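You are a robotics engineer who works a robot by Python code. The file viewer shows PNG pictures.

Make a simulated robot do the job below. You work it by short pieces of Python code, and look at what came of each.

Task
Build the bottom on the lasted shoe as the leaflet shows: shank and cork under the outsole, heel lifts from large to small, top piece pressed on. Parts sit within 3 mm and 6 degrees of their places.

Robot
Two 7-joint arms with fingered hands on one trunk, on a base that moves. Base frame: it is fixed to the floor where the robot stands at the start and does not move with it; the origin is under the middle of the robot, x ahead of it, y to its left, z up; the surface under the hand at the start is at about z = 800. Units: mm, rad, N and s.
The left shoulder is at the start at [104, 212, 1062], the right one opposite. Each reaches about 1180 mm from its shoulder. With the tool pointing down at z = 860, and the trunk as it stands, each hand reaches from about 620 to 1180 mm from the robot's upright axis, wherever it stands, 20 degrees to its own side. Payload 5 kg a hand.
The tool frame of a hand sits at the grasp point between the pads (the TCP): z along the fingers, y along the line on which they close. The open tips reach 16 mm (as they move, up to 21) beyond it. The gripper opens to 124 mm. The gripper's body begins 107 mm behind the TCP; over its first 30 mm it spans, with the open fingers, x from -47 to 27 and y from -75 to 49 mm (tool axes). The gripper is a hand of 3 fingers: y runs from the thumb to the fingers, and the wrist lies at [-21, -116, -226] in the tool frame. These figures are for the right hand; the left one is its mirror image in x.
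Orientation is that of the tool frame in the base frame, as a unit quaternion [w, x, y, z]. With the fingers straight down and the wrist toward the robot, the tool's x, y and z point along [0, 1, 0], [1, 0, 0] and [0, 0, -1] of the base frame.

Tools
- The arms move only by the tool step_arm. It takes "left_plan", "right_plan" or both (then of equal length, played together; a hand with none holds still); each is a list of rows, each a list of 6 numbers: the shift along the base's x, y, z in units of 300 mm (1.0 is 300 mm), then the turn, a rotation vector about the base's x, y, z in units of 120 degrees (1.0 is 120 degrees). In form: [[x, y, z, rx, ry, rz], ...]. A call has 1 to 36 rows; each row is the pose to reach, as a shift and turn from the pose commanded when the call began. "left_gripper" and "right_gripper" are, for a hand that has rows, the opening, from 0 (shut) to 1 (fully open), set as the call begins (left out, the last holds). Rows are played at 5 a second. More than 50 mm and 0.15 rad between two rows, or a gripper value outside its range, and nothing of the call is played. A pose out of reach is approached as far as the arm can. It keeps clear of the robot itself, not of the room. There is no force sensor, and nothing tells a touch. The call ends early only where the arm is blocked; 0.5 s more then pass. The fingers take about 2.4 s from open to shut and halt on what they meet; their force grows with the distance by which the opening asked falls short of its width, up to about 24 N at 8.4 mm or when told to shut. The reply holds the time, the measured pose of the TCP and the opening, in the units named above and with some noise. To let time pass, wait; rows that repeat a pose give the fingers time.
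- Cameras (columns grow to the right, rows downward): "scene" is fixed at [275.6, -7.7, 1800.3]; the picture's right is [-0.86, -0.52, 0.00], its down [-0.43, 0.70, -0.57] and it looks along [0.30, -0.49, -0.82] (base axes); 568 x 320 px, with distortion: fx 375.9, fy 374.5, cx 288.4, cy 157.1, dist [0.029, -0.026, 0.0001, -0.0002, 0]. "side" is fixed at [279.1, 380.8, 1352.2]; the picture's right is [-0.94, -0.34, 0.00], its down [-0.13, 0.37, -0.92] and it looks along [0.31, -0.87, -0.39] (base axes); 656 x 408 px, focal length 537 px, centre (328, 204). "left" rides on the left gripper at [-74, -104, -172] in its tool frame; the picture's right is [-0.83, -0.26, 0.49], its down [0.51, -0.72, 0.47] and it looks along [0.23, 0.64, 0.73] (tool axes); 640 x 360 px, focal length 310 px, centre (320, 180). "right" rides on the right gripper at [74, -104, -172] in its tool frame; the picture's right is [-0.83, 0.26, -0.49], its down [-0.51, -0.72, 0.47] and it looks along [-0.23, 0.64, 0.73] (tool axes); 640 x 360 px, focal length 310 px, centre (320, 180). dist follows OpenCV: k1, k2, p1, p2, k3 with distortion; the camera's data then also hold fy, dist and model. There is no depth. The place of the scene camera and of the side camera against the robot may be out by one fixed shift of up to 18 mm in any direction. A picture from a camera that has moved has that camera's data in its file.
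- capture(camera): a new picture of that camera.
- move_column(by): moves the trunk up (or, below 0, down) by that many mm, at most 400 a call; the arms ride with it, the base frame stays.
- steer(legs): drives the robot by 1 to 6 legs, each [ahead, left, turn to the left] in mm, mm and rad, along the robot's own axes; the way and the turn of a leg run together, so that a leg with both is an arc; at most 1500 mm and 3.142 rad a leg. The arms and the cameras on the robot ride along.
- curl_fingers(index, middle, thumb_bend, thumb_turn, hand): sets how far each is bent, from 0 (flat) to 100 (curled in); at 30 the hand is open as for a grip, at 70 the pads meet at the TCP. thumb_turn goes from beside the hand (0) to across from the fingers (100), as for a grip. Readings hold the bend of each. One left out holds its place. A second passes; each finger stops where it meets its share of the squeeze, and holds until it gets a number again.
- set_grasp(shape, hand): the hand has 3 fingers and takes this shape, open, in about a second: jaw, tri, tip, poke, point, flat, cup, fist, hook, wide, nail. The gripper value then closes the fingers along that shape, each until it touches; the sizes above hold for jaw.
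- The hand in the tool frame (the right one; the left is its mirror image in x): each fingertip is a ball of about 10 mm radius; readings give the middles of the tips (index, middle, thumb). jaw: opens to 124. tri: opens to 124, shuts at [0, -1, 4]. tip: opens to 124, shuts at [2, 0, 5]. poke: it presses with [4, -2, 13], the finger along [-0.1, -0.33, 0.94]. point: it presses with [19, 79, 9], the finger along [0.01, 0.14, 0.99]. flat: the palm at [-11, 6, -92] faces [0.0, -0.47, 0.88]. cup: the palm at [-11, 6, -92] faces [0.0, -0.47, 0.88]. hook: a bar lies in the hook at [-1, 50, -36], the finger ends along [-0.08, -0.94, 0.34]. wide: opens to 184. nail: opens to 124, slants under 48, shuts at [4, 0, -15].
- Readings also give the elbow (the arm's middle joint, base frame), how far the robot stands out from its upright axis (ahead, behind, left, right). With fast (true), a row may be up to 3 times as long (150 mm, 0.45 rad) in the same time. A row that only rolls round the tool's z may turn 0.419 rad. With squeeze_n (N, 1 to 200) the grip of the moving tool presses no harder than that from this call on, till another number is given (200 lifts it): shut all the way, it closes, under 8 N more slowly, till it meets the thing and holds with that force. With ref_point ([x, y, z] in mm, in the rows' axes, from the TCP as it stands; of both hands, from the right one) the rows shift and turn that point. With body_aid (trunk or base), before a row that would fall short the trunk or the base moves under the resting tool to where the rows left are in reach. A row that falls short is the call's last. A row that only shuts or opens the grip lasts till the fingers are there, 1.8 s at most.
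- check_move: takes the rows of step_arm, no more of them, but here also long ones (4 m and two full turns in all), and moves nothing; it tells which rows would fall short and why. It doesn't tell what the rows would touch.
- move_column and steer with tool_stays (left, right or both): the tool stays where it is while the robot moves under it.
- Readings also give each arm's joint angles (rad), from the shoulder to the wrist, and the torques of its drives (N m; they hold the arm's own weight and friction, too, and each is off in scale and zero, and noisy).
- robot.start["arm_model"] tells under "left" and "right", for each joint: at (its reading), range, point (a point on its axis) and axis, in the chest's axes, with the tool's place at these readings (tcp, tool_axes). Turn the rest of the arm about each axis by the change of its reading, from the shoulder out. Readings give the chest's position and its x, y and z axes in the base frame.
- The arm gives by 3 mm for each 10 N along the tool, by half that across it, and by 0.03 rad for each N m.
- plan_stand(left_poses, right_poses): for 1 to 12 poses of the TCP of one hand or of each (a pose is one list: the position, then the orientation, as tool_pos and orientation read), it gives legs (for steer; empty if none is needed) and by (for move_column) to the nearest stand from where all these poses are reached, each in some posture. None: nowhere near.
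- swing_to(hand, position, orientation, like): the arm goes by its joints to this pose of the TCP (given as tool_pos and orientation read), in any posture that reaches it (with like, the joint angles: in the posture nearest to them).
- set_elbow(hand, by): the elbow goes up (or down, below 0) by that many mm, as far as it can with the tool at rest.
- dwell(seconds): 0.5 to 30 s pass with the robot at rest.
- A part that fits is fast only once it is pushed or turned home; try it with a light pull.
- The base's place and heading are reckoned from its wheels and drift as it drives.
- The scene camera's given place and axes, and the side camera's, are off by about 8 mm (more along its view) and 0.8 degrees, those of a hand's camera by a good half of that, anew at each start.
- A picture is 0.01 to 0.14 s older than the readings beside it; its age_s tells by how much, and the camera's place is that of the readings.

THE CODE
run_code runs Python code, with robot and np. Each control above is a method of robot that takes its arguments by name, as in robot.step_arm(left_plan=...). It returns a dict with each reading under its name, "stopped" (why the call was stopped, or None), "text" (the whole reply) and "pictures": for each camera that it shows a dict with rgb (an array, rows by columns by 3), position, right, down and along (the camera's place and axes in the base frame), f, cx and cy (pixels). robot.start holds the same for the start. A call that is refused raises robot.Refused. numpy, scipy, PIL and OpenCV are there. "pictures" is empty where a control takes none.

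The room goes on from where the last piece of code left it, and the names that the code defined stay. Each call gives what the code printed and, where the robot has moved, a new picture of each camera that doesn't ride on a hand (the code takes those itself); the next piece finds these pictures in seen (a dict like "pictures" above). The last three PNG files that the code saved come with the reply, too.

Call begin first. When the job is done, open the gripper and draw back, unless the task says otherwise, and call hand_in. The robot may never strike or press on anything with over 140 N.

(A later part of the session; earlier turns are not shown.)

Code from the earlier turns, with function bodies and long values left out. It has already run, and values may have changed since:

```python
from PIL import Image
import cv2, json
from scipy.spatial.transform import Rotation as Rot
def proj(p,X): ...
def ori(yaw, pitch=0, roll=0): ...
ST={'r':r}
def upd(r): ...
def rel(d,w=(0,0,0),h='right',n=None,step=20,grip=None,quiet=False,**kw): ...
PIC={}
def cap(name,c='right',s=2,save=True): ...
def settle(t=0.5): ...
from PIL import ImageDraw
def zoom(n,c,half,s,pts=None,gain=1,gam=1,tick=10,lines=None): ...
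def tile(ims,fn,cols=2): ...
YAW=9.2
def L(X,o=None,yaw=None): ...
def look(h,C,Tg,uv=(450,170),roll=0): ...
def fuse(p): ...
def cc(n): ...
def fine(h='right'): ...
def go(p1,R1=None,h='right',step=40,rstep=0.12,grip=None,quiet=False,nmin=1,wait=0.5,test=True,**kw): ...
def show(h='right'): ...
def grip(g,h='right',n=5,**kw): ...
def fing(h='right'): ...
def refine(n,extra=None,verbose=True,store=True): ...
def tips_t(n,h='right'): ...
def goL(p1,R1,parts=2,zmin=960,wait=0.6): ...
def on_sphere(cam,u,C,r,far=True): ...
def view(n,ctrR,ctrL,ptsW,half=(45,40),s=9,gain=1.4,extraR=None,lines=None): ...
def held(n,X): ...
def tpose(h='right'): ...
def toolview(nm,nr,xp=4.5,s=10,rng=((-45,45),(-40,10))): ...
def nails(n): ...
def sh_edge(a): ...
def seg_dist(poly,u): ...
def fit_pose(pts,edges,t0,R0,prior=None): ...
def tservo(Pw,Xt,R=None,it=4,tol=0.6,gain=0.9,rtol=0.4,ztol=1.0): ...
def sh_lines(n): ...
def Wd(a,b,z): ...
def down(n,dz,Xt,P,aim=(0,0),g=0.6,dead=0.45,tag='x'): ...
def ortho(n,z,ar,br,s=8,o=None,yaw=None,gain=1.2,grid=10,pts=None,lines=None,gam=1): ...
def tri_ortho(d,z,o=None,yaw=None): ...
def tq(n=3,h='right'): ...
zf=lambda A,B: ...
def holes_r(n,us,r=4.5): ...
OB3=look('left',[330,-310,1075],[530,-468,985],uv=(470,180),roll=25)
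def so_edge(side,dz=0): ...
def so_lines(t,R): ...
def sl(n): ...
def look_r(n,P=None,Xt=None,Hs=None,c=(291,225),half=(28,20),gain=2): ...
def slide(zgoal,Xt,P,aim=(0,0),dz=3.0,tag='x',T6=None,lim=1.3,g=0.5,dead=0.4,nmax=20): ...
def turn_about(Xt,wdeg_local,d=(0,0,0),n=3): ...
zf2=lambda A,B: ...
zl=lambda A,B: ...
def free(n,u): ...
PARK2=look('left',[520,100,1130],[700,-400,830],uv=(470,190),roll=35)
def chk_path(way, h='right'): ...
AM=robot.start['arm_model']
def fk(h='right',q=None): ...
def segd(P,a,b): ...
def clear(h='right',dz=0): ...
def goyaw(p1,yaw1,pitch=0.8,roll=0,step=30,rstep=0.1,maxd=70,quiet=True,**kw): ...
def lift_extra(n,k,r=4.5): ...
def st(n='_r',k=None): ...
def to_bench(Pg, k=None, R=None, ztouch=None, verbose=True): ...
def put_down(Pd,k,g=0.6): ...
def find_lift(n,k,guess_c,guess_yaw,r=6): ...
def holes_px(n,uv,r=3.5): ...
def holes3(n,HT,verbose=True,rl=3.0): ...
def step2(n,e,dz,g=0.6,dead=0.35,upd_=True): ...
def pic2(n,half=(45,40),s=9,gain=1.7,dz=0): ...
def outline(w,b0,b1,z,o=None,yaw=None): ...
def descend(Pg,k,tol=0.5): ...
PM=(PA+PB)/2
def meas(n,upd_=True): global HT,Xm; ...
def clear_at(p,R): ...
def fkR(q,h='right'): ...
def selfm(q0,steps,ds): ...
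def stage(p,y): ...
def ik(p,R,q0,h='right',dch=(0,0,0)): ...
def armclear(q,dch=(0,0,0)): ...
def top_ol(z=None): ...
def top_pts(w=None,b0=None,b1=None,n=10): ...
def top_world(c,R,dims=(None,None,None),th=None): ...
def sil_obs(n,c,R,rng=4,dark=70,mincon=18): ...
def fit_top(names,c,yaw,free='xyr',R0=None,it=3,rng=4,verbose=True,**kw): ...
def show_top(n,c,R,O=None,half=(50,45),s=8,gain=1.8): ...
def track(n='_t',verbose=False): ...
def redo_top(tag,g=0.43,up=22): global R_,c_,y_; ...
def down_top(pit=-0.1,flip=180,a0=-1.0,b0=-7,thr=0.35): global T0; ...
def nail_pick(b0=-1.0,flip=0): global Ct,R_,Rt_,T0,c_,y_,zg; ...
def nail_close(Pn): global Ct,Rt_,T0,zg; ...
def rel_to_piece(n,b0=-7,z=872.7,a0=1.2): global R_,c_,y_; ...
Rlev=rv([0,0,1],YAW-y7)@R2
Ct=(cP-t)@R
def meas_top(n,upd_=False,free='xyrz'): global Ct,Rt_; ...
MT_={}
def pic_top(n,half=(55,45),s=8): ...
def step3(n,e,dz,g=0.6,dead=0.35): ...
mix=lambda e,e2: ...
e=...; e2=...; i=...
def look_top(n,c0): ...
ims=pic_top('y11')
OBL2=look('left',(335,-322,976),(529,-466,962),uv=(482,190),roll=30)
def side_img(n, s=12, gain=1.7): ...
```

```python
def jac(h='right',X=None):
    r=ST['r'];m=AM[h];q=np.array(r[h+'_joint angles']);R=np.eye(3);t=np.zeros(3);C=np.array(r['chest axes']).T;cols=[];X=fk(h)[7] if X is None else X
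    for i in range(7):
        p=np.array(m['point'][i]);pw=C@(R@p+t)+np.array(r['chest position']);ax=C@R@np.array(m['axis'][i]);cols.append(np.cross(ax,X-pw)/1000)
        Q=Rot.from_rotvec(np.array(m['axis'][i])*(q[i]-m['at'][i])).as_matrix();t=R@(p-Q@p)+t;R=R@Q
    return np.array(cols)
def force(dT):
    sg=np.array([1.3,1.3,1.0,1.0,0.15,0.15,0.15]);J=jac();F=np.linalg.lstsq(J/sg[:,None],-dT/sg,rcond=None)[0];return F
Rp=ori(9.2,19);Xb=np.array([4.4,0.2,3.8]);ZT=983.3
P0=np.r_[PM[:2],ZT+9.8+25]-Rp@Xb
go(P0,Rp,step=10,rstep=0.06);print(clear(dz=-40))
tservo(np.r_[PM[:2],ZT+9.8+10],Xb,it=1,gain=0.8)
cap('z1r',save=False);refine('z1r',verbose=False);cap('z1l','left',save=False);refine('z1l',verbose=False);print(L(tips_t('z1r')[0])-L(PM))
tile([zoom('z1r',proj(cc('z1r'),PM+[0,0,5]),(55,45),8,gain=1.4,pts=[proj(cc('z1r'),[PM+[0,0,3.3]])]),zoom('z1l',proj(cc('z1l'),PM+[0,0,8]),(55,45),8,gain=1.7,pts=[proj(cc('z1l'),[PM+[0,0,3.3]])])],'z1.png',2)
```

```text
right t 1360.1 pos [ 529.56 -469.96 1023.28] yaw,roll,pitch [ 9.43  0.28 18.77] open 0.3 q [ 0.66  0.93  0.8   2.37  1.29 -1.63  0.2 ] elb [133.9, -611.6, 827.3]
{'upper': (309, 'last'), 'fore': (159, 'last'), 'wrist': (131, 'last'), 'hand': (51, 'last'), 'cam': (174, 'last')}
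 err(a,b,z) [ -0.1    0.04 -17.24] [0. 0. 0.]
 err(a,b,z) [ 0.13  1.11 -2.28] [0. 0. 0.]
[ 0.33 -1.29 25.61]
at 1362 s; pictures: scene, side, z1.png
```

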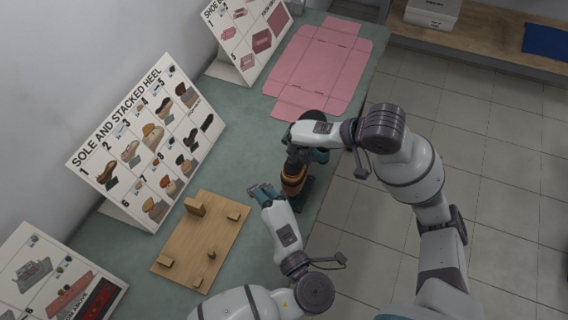

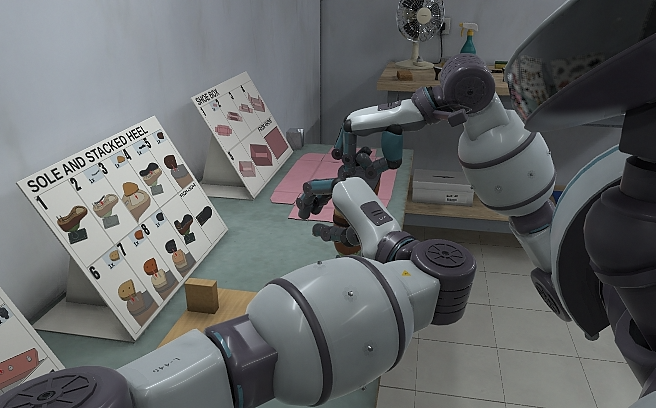

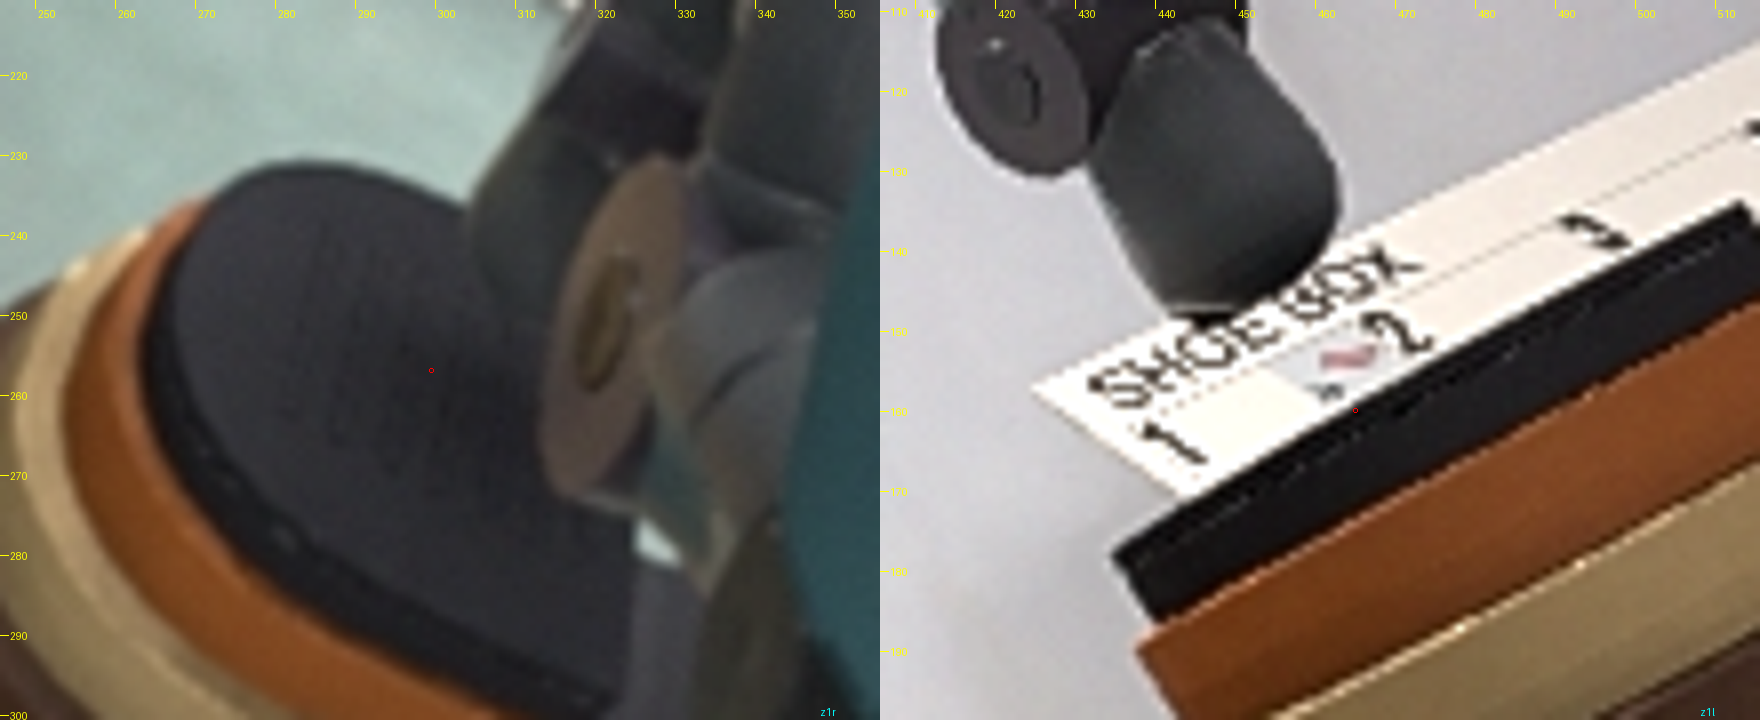

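```python
rel(Wd(-0.2,1.0,-8),step=2.5,quiet=True);settle(0.5);T0=tq(5);log=[];cmd=0
for i in range(12):
    rel([0,0,-2],n=2,quiet=True);cmd+=2;settle(0.5);dT=tq(2)-T0;F=force(dT);t,R=st();tip=tips_t('_r')[0]
    print(cmd,'F',F.round(1),'dT',dT.round(1),'tip',(L(tip)-L(PM)).round(1),'tcp z',t[2].round(1),ST['r']['right_bend'][0],ST['r']['stopped'])
    if abs(F[2])>38 or ST['r']['stopped']:break
cap('z2l','left',save=False);refine('z2l',verbose=False);side_img('z2l').save('z1.png')
```

```text
2 F [ 0.3 -0.   0. ] dT [ 1.2  0.3 -0.7  0.6 -0.  -0.1 -0. ] tip [ 1.2  0.1 16.5] tcp z 999.8 71.0 None
4 F [ 0.3 -0.1  0.2] dT [ 0.6  0.5 -0.7  0.6  0.  -0.1 -0.1] tip [ 0.6  1.5 14.6] tcp z 997.9 71.0 None
6 F [2.8 0.6 1.6] dT [-0.9 -0.6 -0.2  0.5  0.1 -0.8 -0.1] tip [ 0.7  0.6 12.8] tcp z 996.0 71.0 None
8 F [ 4.7 -0.7  6.5] dT [-3.8 -0.3 -2.2  0.5  0.6 -1.9 -0. ] tip [ 2.2  1.7 14. ] tcp z 997.1 71.0 None
10 F [14.2  1.8 13.3] dT [-6.3 -1.7 -3.6  1.   1.  -4.9 -0.5] tip [-3.5  1.2 13.3] tcp z 996.9 73.0 None
12 F [17.5  2.8 18. ] dT [-8.3 -3.4 -4.3  0.3  1.1 -6.3 -0.7] tip [-6.1  2.2 14.5] tcp z 997.1 73.0 None
14 F [20.1  3.7 24.8] dT [-11.4  -5.2  -5.9  -0.6   1.2  -8.   -0.8] tip [-6.6  2.8 14.2] tcp z 996.8 73.0 None
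16 F [21.2  3.6 27.4] dT [-12.1  -4.9  -7.2  -0.7   1.4  -8.7  -0.9] tip [-5.6  2.1 15.1] tcp z 996.9 73.0 None
18 F [23.7  2.9 30.1] dT [-13.6  -6.7  -7.9   0.3   1.8  -9.6  -0.9] tip [-6.   3.2 15. ] tcp z 997.0 73.0 None
20 F [25.5  4.9 37.6] dT [-17.6  -8.2  -9.9   0.5   1.4 -11.4  -1. ] tip [-6.   3.2 14.7] tcp z 996.7 73.0 None
22 F [26.3  3.6 41.9] dT [-18.8  -8.6 -11.8  -0.5   1.9 -12.2  -1.3] tip [-5.   2.  15.3] tcp z 997.0 73.0 None
at 1385 s; pictures: scene, side, z1.png
```

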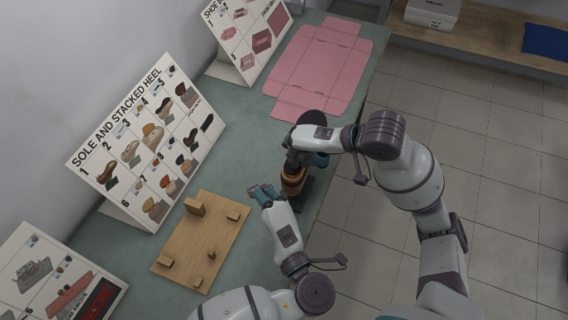

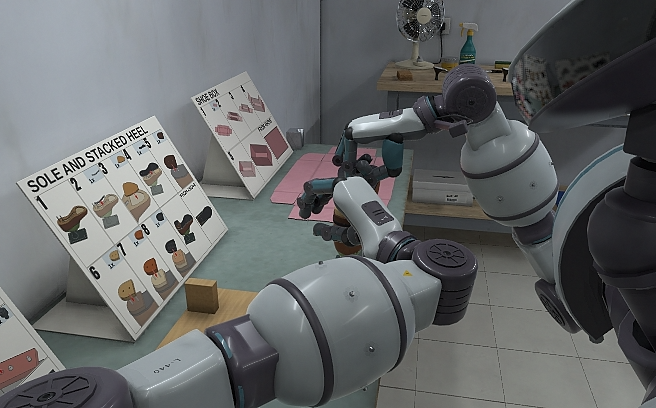

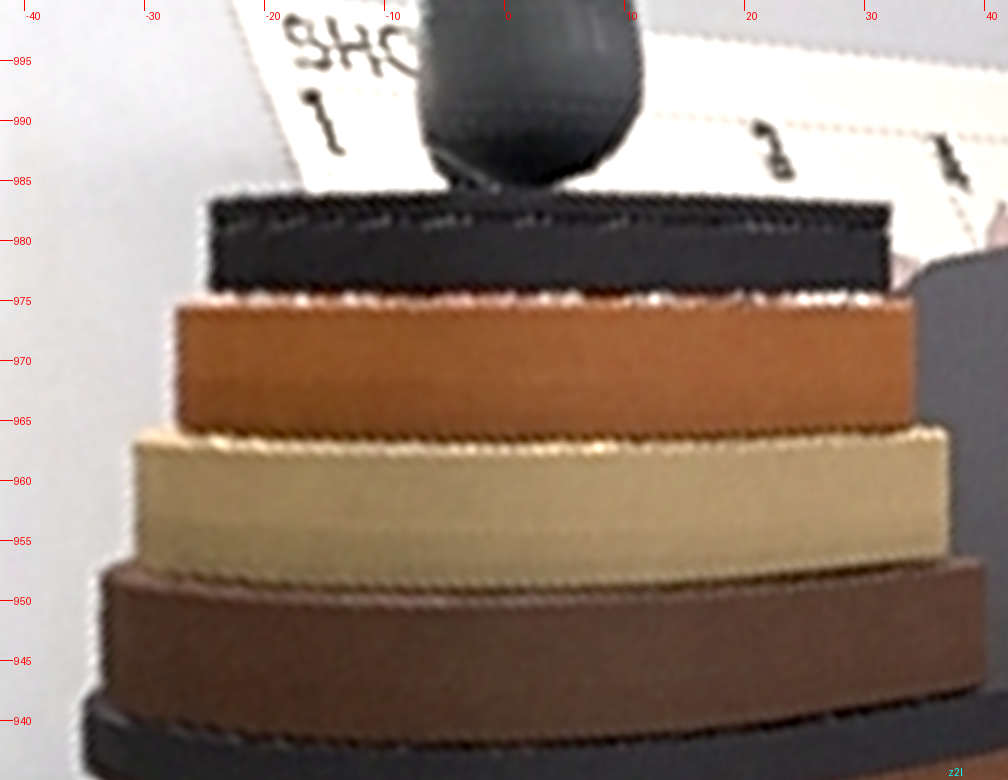

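```python
rel([0,0,20],step=3,quiet=True);rel([0,0,14],step=5,quiet=True);settle(0.5);print(force(tq(2)-T0));fing()
cap('z3l','left',save=False);refine('z3l',verbose=False);print(cc('z2l')['position'],cc('z3l')['position'])
ims=[side_img('z3l',s=11)]
p,R=fine('left');rel([0,0,976.0-cc('z3l')['position'][2]],h='left',step=2,quiet=True);settle(0.5)
cap('z4l','left',save=False);refine('z4l',verbose=False);print(cc('z4l')['position']);ims.append(side_img('z4l',s=11));tile(ims,'z1.png',2)
```

```text
[-0.87  0.43 -0.59]
open 0.3 bend [70.0, 93.0, 100.0, 100.0] tips [[4.9, 2.6, 4.0], [-12.7, -4.5, -57.4], [7.7, -4.3, -50.1]]
[ 336.46 -319.79  973.86] [ 338.03 -321.2   973.22]
[ 338.1  -322.4   974.81]
at 1390 s; pictures: scene, side, z1.png
```

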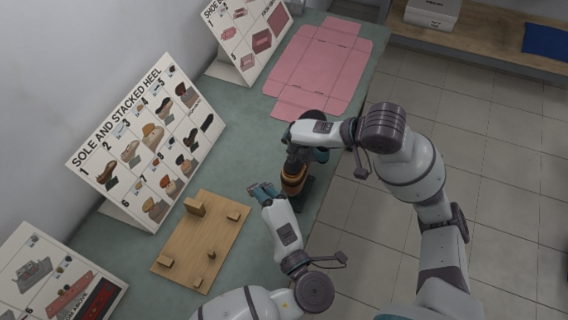

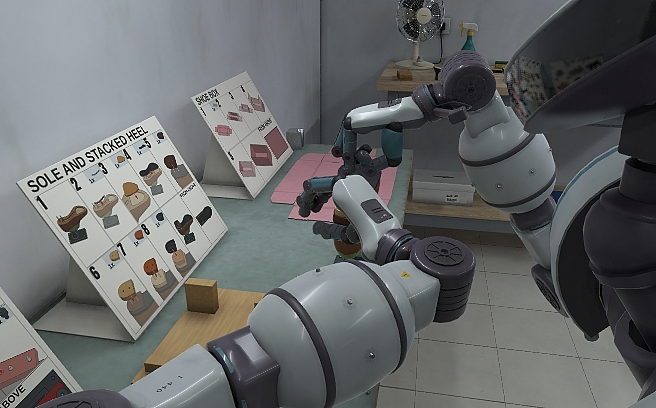

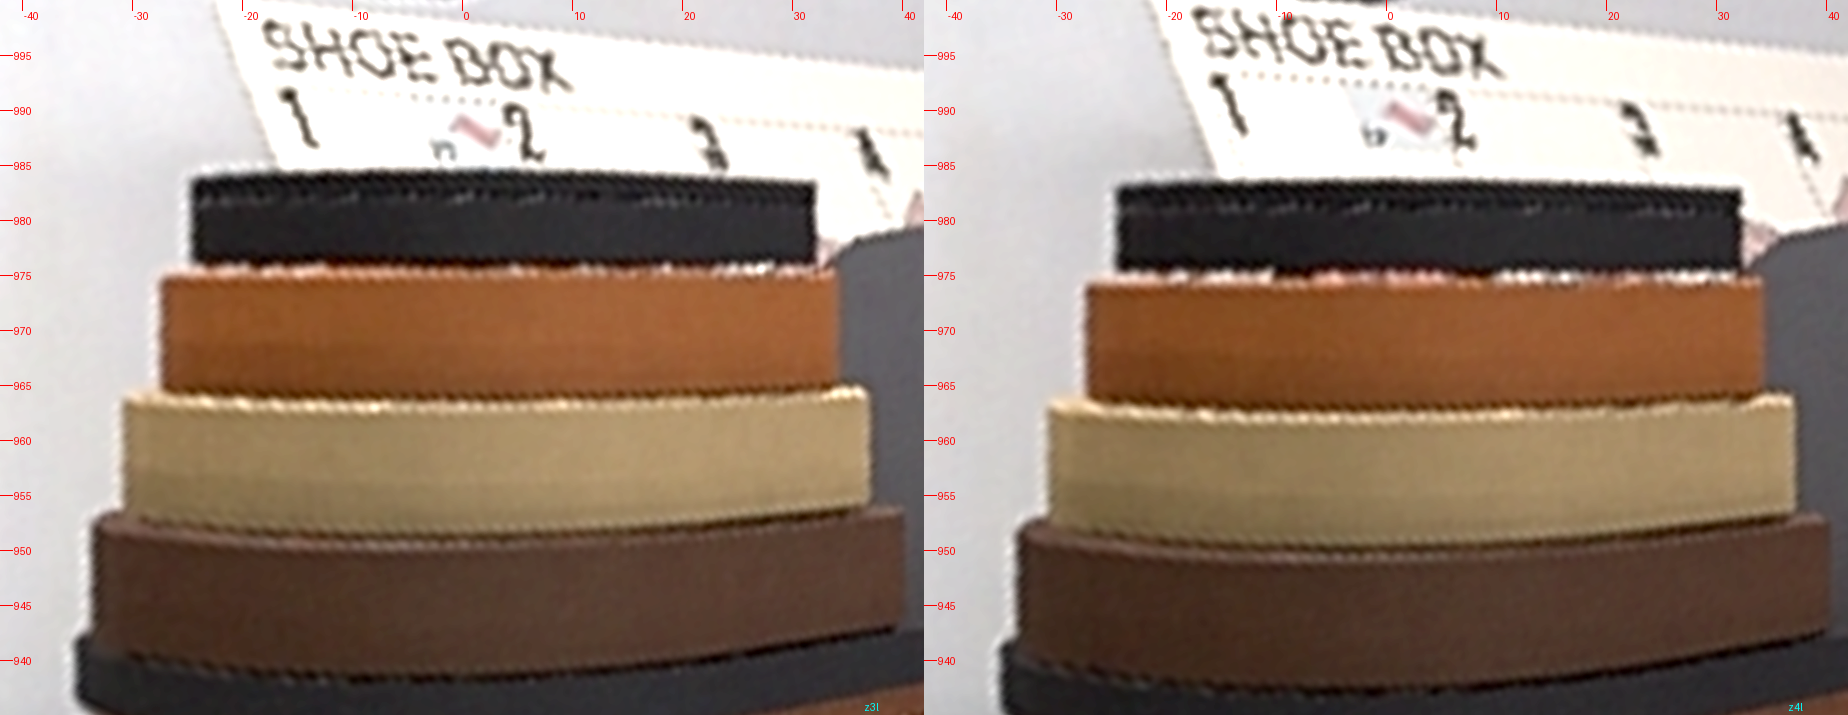

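```python
rel([0,0,25],step=10,quiet=True)
go(np.r_[PM[:2],1040]-Rlev@np.r_[Ct[:2],0],Rlev,step=15,rstep=0.07,quiet=True)
upd(robot.set_grasp(shape='tri',hand='right'));grip(0.48,n=7);settle(0.5);fing()
Pq=np.r_[PM[:2],983.3]-Rlev@np.array([6.6,-1.2,4.3]);print(Pq)
t,R=st();rel(Pq+[0,0,20]-t,step=8,quiet=True);settle(0.5)
t,R=st();rel((Pq+[0,0,6]-t)*[.7,.7,1],step=3,quiet=True);settle(0.5)
for i in range(3):
    t,R=st();d=Pq-t;print(-d)
    if abs(d[2])<0.6 and np.abs(d[:2]).max()<1:break
    rel(d*[.6,.6,.85],step=2,quiet=True);settle(0.5)
grip(0.0,n=8,squeeze_n=8);settle(1.0);fing();T0=tq(5);t0_=st()[0]
cap('z5l','left',save=False);refine('z5l',verbose=False);ims=[side_img('z5l',s=10)]
for i in range(3):
    rel([0,0,1.2],quiet=True);settle(0.5);dT=tq(3)-T0;print(i,force(dT).round(1),dT[[4,5]],st()[0]-t0_,ST['r']['right_opening'])
cap('z6l','left',save=False);refine('z6l',verbose=False);ims.append(side_img('z6l',s=10));tile(ims,'z1.png',2)
```

```text
open 59.4 bend [51.0, 51.0, 50.0, 100.0] tips [[11.7, 39.0, 4.8], [-13.0, 38.9, 4.6], [-0.3, -40.1, 2.6]]
[ 531.87 -472.24  987.61]
[0.21 0.35 7.16]
[ 1.7  -0.5  -0.98]
[-0.04  0.43 -0.62]
open 38.9 bend [57.0, 58.0, 57.0, 100.0] tips [[13.2, 28.7, 5.2], [-13.0, 28.2, 4.5], [0.9, -32.7, 3.5]]
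0 [-2.3 -0.3 -1.6] [-0.2   0.69] [ 0.32 -0.08  0.29] 39.3
1 [-2.5 -0.6 -3.8] [-0.2   1.01] [ 0.62 -0.04  0.84] 40.1
2 [-1.2  0.2  1.4] [-0.13  0.04] [ 0.6  -0.23  4.71] 39.6
at 1416 s; pictures: scene, side, z1.png
```

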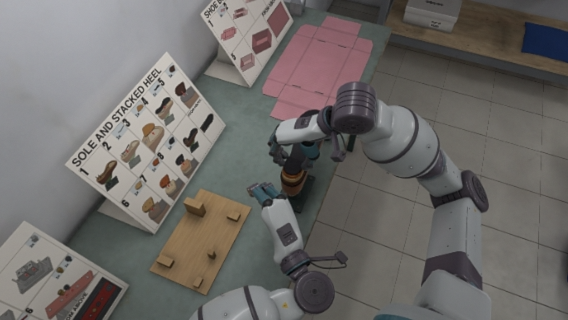

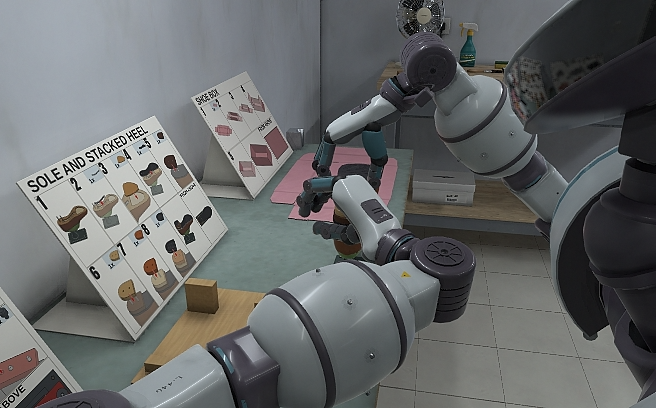

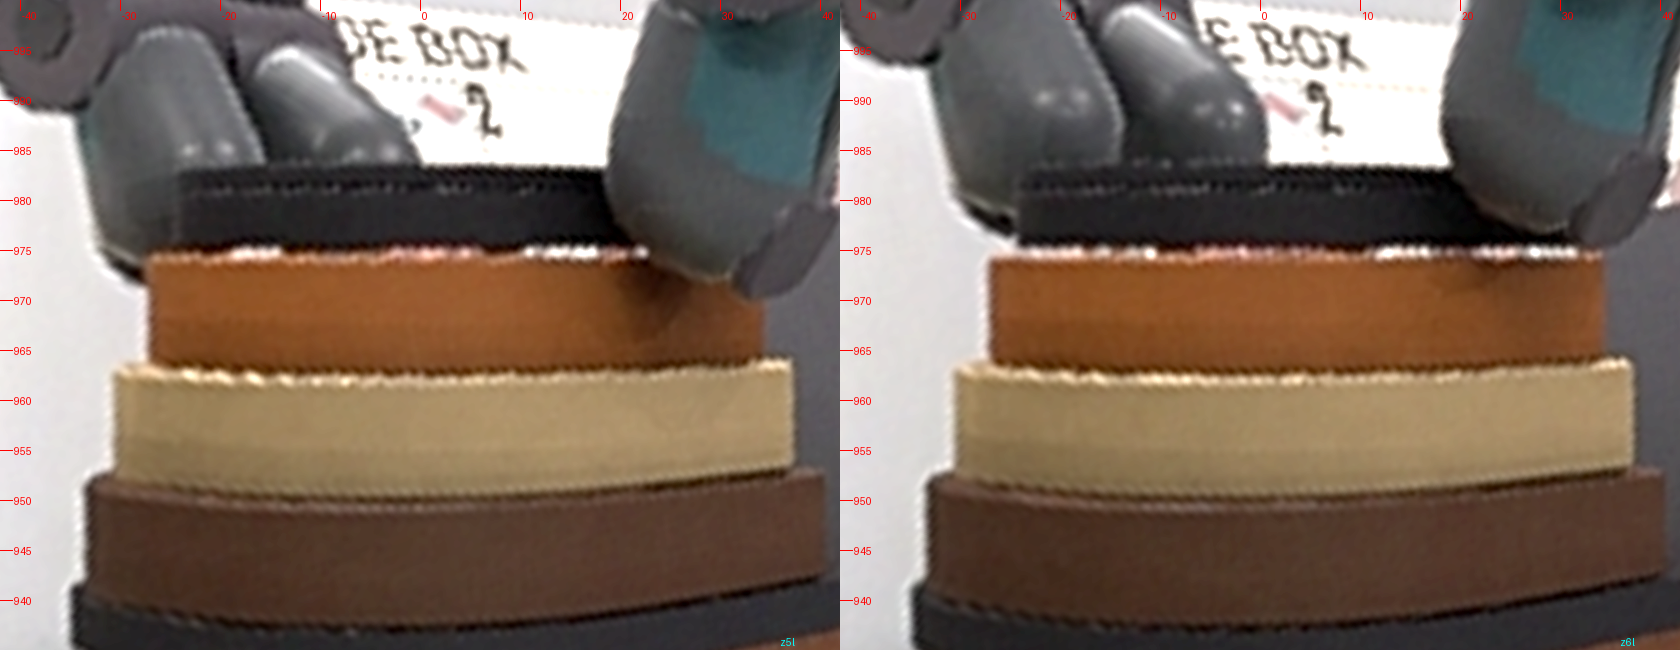

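```python
grip(0.48,n=6,squeeze_n=200);settle(0.5);rel([0,0,10],step=4,quiet=True);rel([0,0,45],step=12,quiet=True)
upd(robot.set_grasp(shape='poke',hand='right'));settle(0.5);fing()
Rp=ori(9.2,8);P0=np.r_[PM[:2],ZT+10.5+22]-Rp@Xb
go(P0,Rp,step=10,rstep=0.06,quiet=True);tservo(np.r_[PM[:2],ZT+10.5+7],Xb,it=2,gain=0.8)
T0=tq(5);F=np.zeros(3);ims=[];cap('z7l','left',save=False);refine('z7l',verbose=False);ims.append(side_img('z7l',s=10));cmd=0
for i in range(16):
    c=np.clip(0.25*np.where(np.abs(F[:2])>2.5,F[:2],0),-2,2);dz=3 if F[2]<45 else 2
    rel([c[0],c[1],-dz],n=2,quiet=True);cmd+=dz;settle(0.5);dT=tq(2)-T0;F=force(dT);t,R=st();tip=tips_t('_r')[0]
    print(cmd,'F',F.round(1),'T6',dT[5].round(1),'tip',(L(tip)-L(PM)).round(1),ST['r']['right_bend'][0],ST['r']['stopped'])
    if F[2]>58 or ST['r']['stopped'] or np.hypot(*(L(tip)-L(PM))[:2])>12:break
cap('z8l','left',save=False);refine('z8l',verbose=False);ims.append(side_img('z8l',s=10));tile(ims,'z1.png',2);print(cc('z7l')['position'],cc('z8l')['position'])
rel([0,0,cmd],step=3,quiet=True);rel([0,0,30],step=10,quiet=True);settle(0.5)
```

```text
open 0.2 bend [70.0, 93.0, 100.0, 100.0] tips [[5.7, 2.9, 3.5], [-13.1, -3.2, -56.2], [9.2, -3.8, -49.1]]
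 err(a,b,z) [  0.09  -1.1  -14.3 ] [0. 0. 0.]
 err(a,b,z) [-0.54 -0.38 -4.15] [0. 0. 0.]
 err(a,b,z) [0.89 0.39 0.52] [0. 0. 0.]
3 F [-0.2  0.5 -0.1] T6 0.0 tip [ 1.3 -0.5 16.7] 70.0 None
6 F [ 0.7  0.9 -1.1] T6 -0.0 tip [ 1.4 -1.2 14.6] 70.0 None
9 F [2.2 2.  8. ] T6 -1.8 tip [ 1.  -0.  14.2] 71.0 None
12 F [ 4.8  0.7 12.3] T6 -2.8 tip [ 0.6  0.2 14.5] 70.0 None
15 F [11.7  0.5 17.7] T6 -4.8 tip [ 1.5 -0.2 14.3] 71.0 None
18 F [13.1  5.5 24. ] T6 -6.5 tip [ 0.  -1.2 13.7] 71.0 None
21 F [15.4  0.4 29.1] T6 -7.2 tip [ 2.5 -1.2 14.3] 72.0 None
24 F [23.2  5.7 33.2] T6 -9.7 tip [-2.7  0.6 14.9] 74.0 None
27 F [17.1  3.9 35.6] T6 -8.7 tip [-4.   4.1 14.9] 75.0 None
30 F [17.3  5.7 37.5] T6 -9.2 tip [-4.3  2.5 15.7] 76.0 None
33 F [20.2 -0.1 39.4] T6 -9.4 tip [-2.4  4.  16.4] 76.0 None
36 F [21.1 -2.2 44.9] T6 -10.2 tip [-3.5  4.9 16.4] 77.0 None
39 F [20.2 -0.5 50.8] T6 -11.0 tip [-2.6  4.4 15.7] 77.0 None
41 F [20.1 -2.1 47.3] T6 -10.3 tip [-2.6  3.3 14.2] 78.0 None
43 F [22.3 -2.6 49. ] T6 -10.9 tip [-1.3  4.  15. ] 78.0 None
45 F [23.1 -2.4 49.9] T6 -11.1 tip [-1.   2.8 16.2] 78.0 None
[ 337.98 -322.37  974.39] [ 335.02 -320.46  976.93]
at 1464 s; pictures: scene, side, z1.png
```

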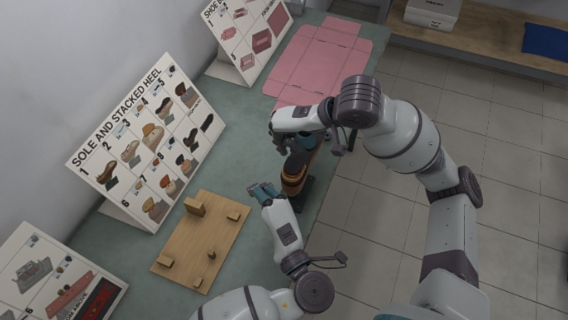

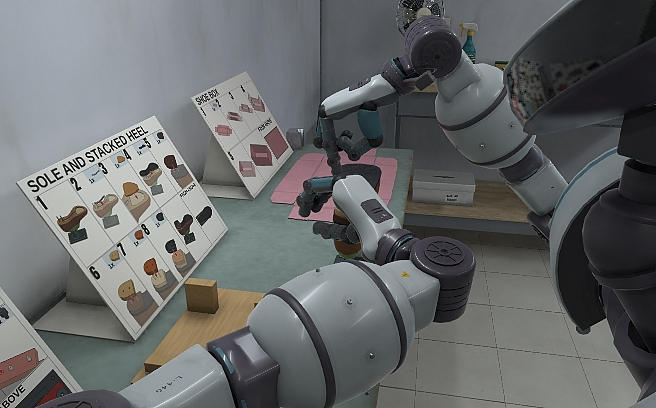

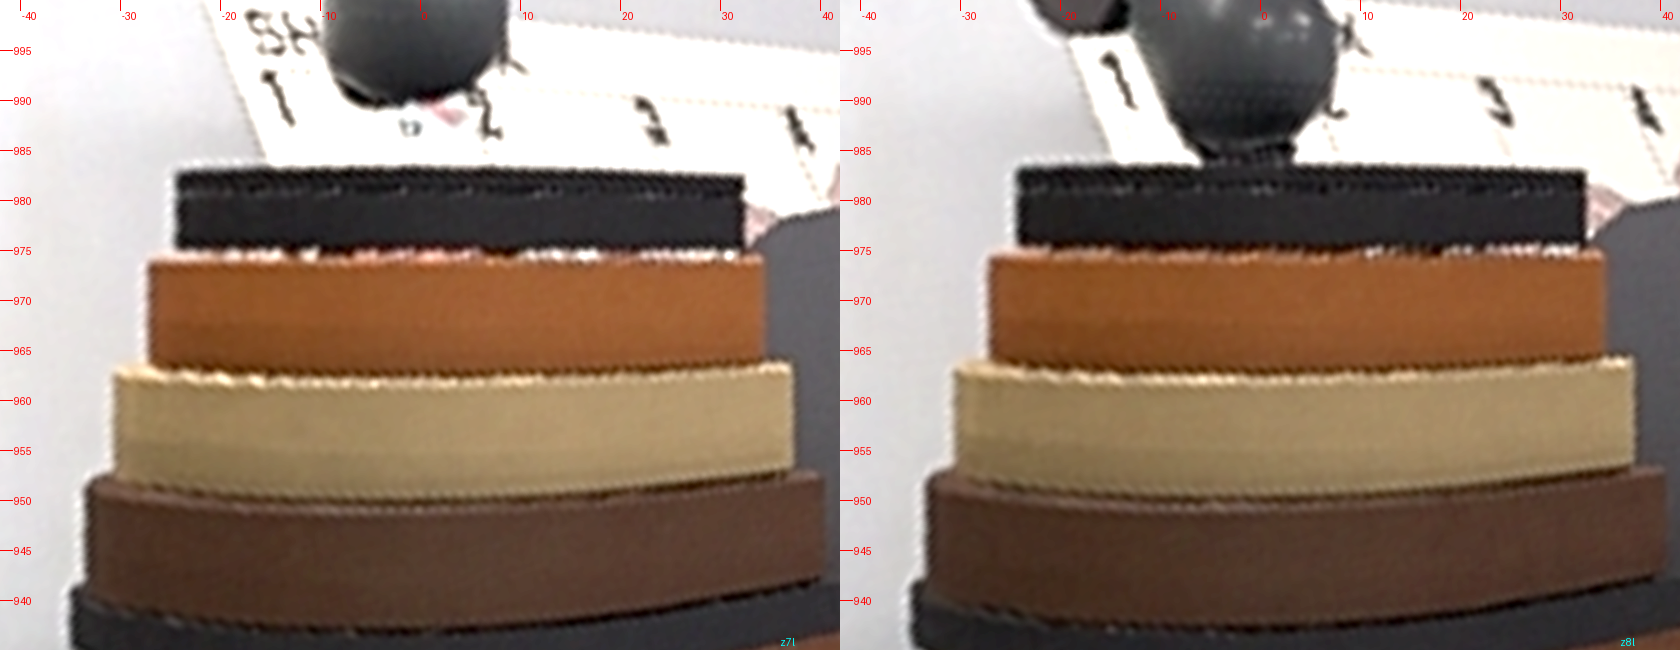

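```python
show()
cap('fin_l','left')
```

```text
right t 1464.0 pos [ 552.74 -465.48 1034.72] yaw,roll,pitch [9.34 0.17 8.02] open 0.2 q [ 0.75  1.14  0.6   2.26  1.36 -1.66  0.31] elb [146.6, -653.9, 911.5]
at 1464 s; pictures: fin_l.png
```

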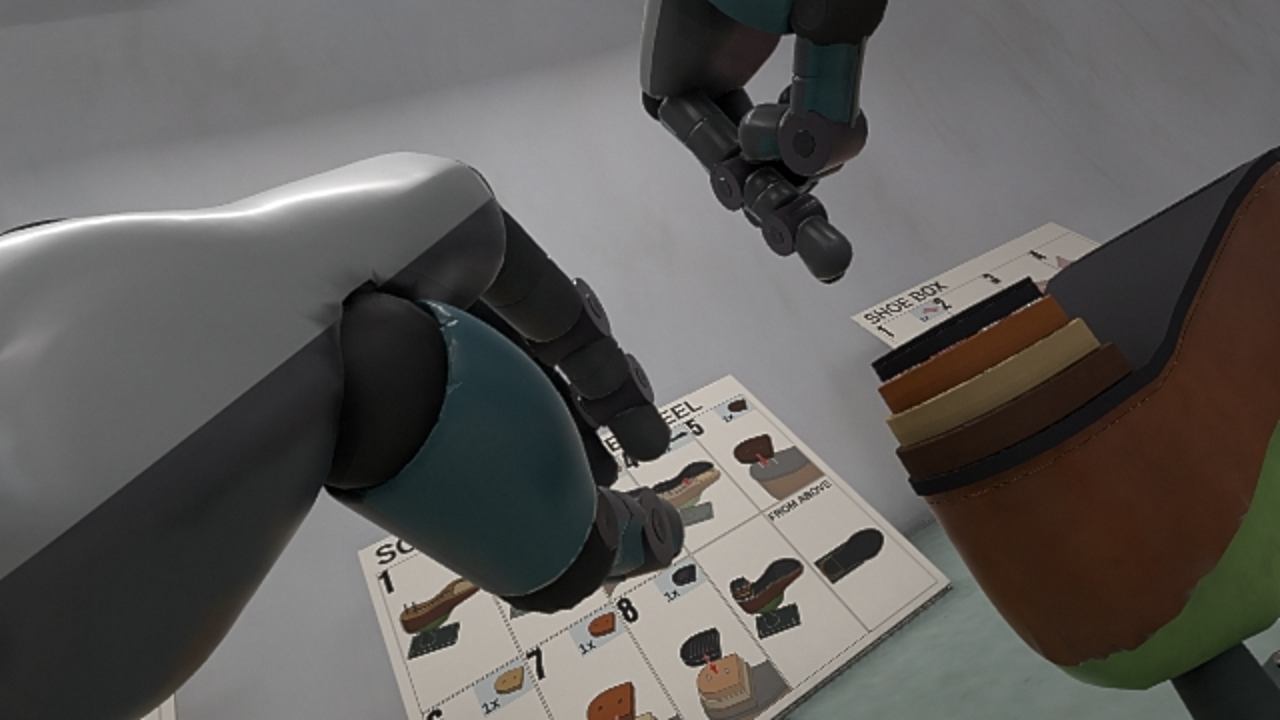

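```python
rel([0,0,60]);settle(0.5)
cap('fin_l2','left',save=False)
try:
    refine('fin_l2')
except Exception as e: print('refine',e)
side_img('fin_l2').save('fin_side.png')
print(OB3,PARK2)
show('left')
```

```text
right t 1465.1 pos [ 553.49 -467.04 1094.27] yaw,roll,pitch [9.31 0.08 8.04] open 0.2 q [ 0.86  1.28  0.55  2.2   1.46 -1.65  0.35] elb [157.1, -673.4, 980.2]
fin_l2 n 88 d [0.01 0.18 0.29] [-0.05 -0.02  0.01] res 0.55 -> 0.48
(array([ 532.55, -338.04, 1013.87]), array([[ 0.47,  0.67,  0.57],
       [ 0.88, -0.32, -0.34],
       [-0.05,  0.67, -0.74]])) (array([ 672.1 ,  -31.65, 1058.71]), array([[ 0.9 ,  0.27,  0.33],
       [ 0.41, -0.78, -0.47],
       [ 0.13,  0.56, -0.82]]))
left t 1465.6 pos [ 548.46 -349.91  987.19] yaw,roll,pitch [-27.08  -0.14  61.52] open 11.9 q [ 1.95 -0.02 -1.66  2.16 -0.41 -1.71  1.48] elb [562.0, 165.5, 971.6]
at 1466 s; pictures: scene, side, fin_side.png
```

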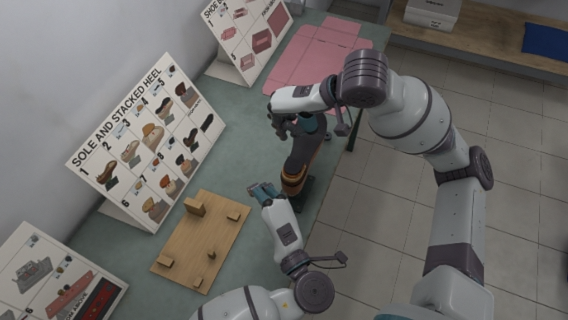

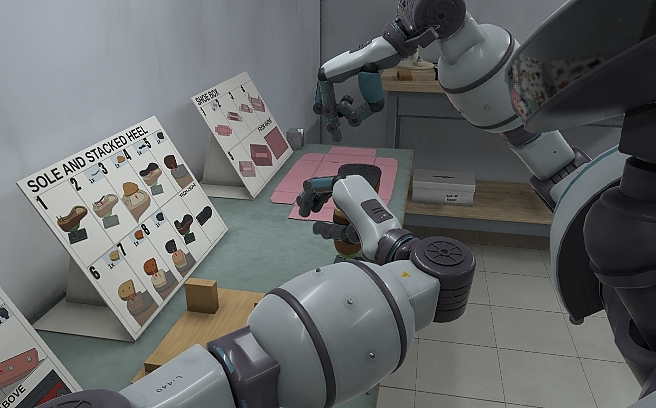

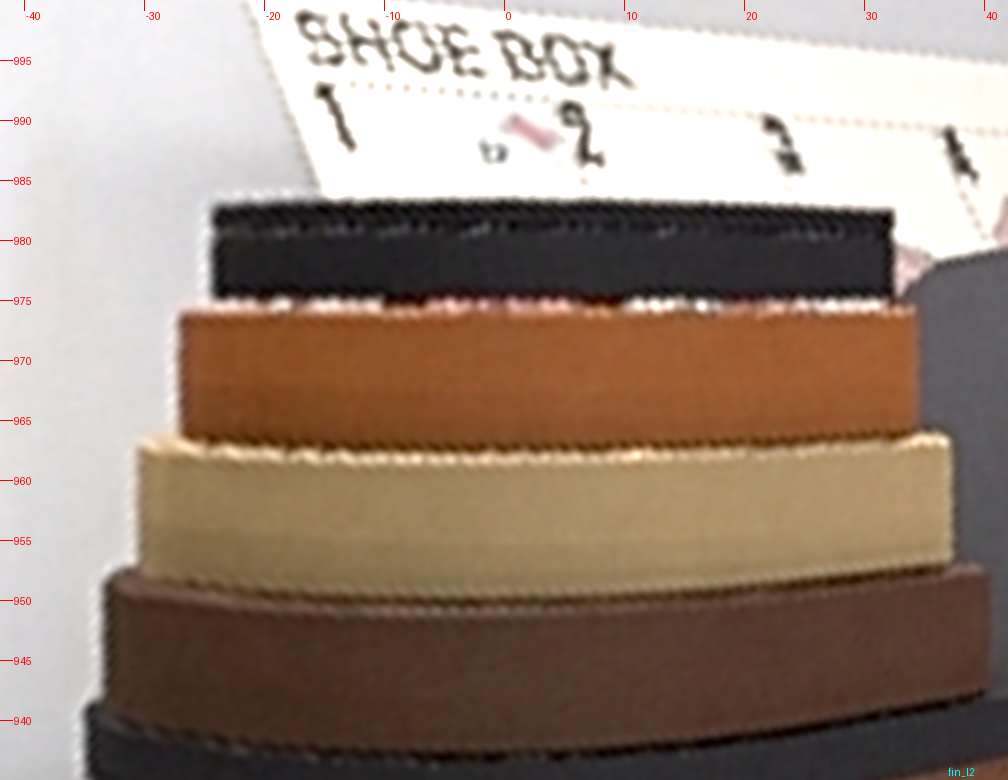

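```python
goL(*OB3,parts=1)
cap('fin_ob3','left')
goL(*PARK2,parts=3)
grip(1.0,h='left',n=10)
upd(robot.set_grasp(shape='jaw',hand='right'))
grip(1.0,h='right',n=6)
show();show('left')
cap('fin_r','right')
```

```text
left t 1467.3 pos [ 532.24 -337.85 1014.33] yaw,roll,pitch [-28.13  -2.93  41.79] open 11.9 q [ 2.02 -0.03 -1.44  2.21  0.1  -1.76  1.43] elb [569.8, 164.9, 1007.5]
left t 1471.2 pos [ 670.93  -31.31 1058.04] yaw,roll,pitch [-65.44   7.41  34.62] open 11.9 q [ 2.32  0.94 -1.5   2.17  1.4  -0.44  0.2 ] elb [408.2, 579.4, 1131.2]
right t 1480.7 pos [ 553.64 -466.76 1094.94] yaw,roll,pitch [9.3  0.07 8.1 ] open 121.2 q [ 0.86  1.28  0.55  2.2   1.46 -1.65  0.35] elb [157.0, -677.4, 981.5]
left t 1480.7 pos [ 670.87  -31.4  1058.05] yaw,roll,pitch [-65.44   7.41  34.62] open 117.3 q [ 2.32  0.94 -1.5   2.17  1.4  -0.44  0.2 ] elb [408.2, 579.4, 1131.2]
at 1481 s; pictures: scene, side, fin_ob3.png, fin_r.png
```

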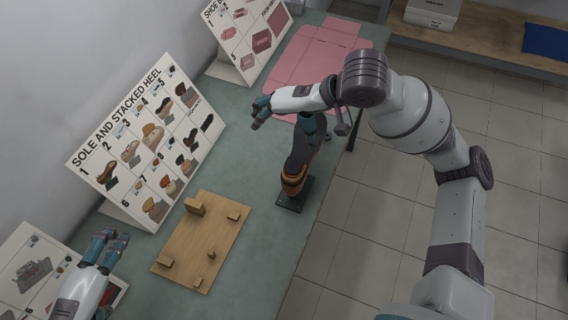

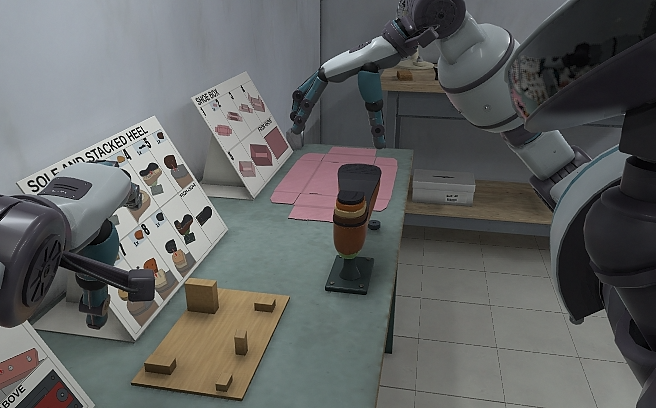

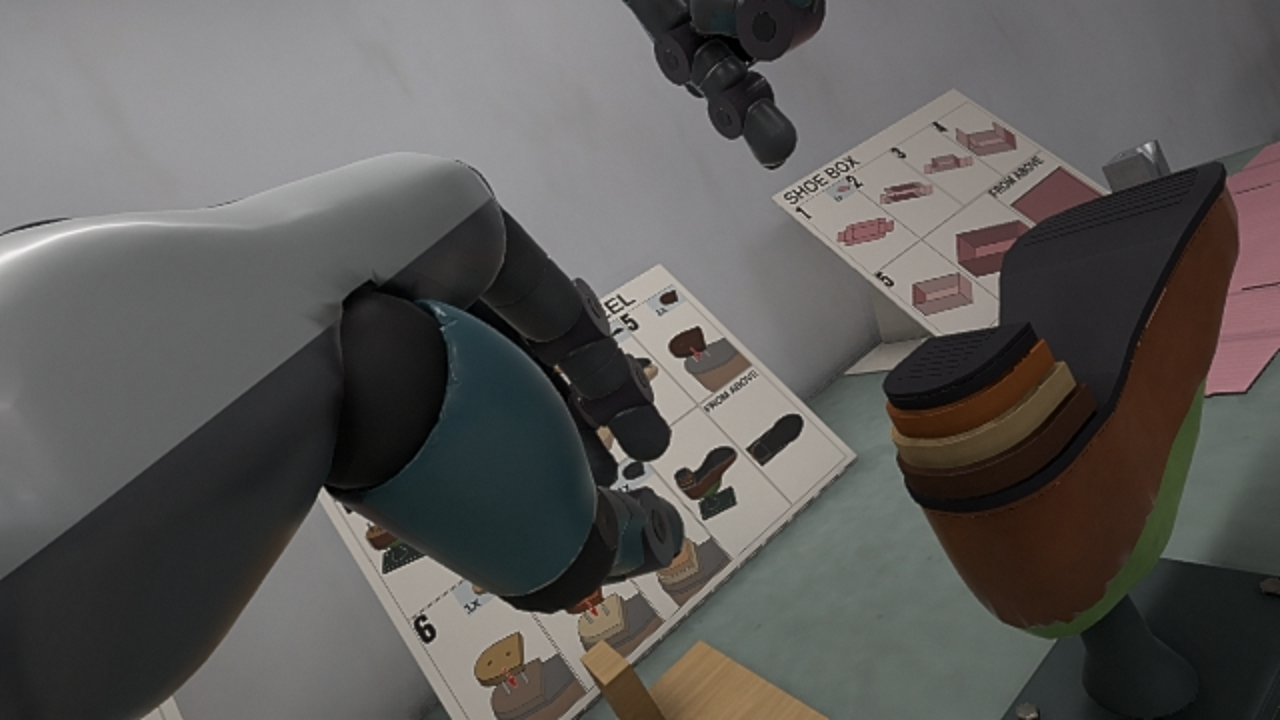

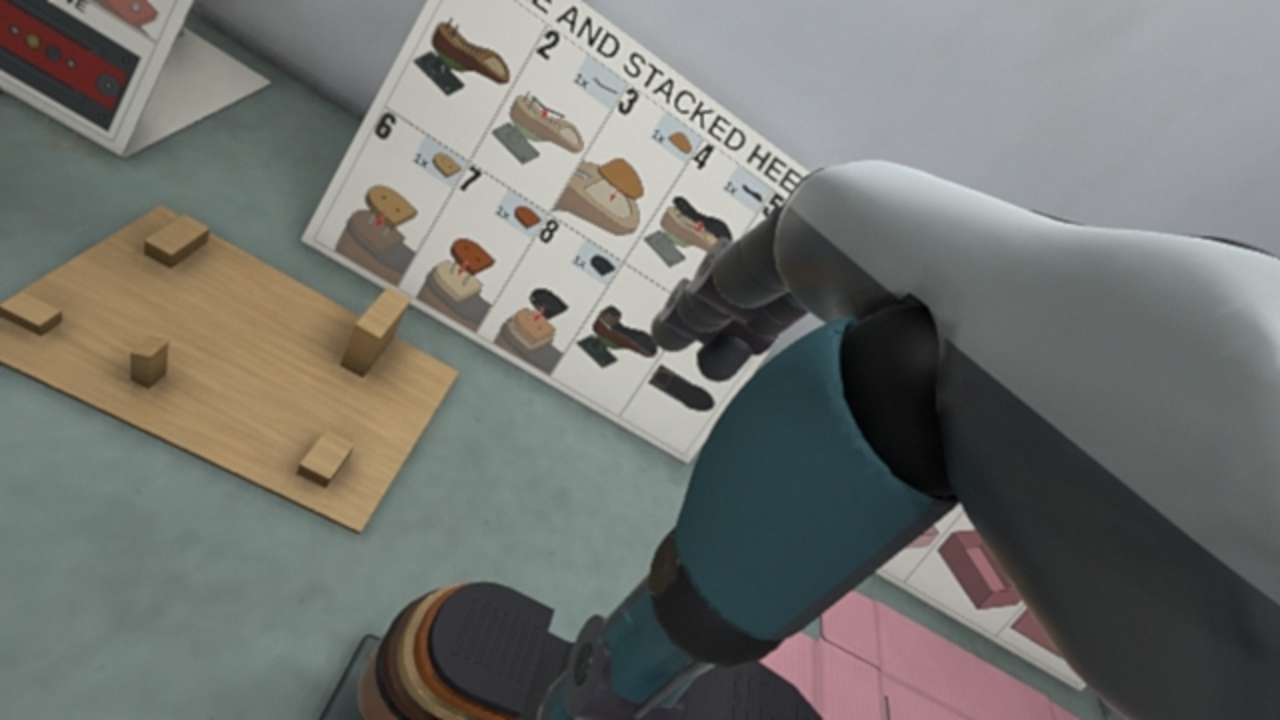

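```python
goyaw([700,-560,1160],9,pitch=8)
show()
a=robot.start['pictures']
ims=[]
for c in('scene','side'):
    n=robot.capture(camera=c)['pictures'][c]['rgb']
    im=np.vstack([a[c]['rgb'],n])
    Image.fromarray(im).resize((im.shape[1]*2,im.shape[0]*2),Image.BICUBIC).save('cmp_'+c+'.png')
```

```text
right t 1485.9 pos [ 696.73 -562.21 1156.51] yaw,roll,pitch [8.9  0.12 7.82] open 121.2 q [ 0.61  1.87  0.33  1.69  1.87 -1.04  0.07] elb [132.0, -665.1, 1242.5]
at 1487 s; pictures: scene, side, cmp_scene.png, cmp_side.png
```

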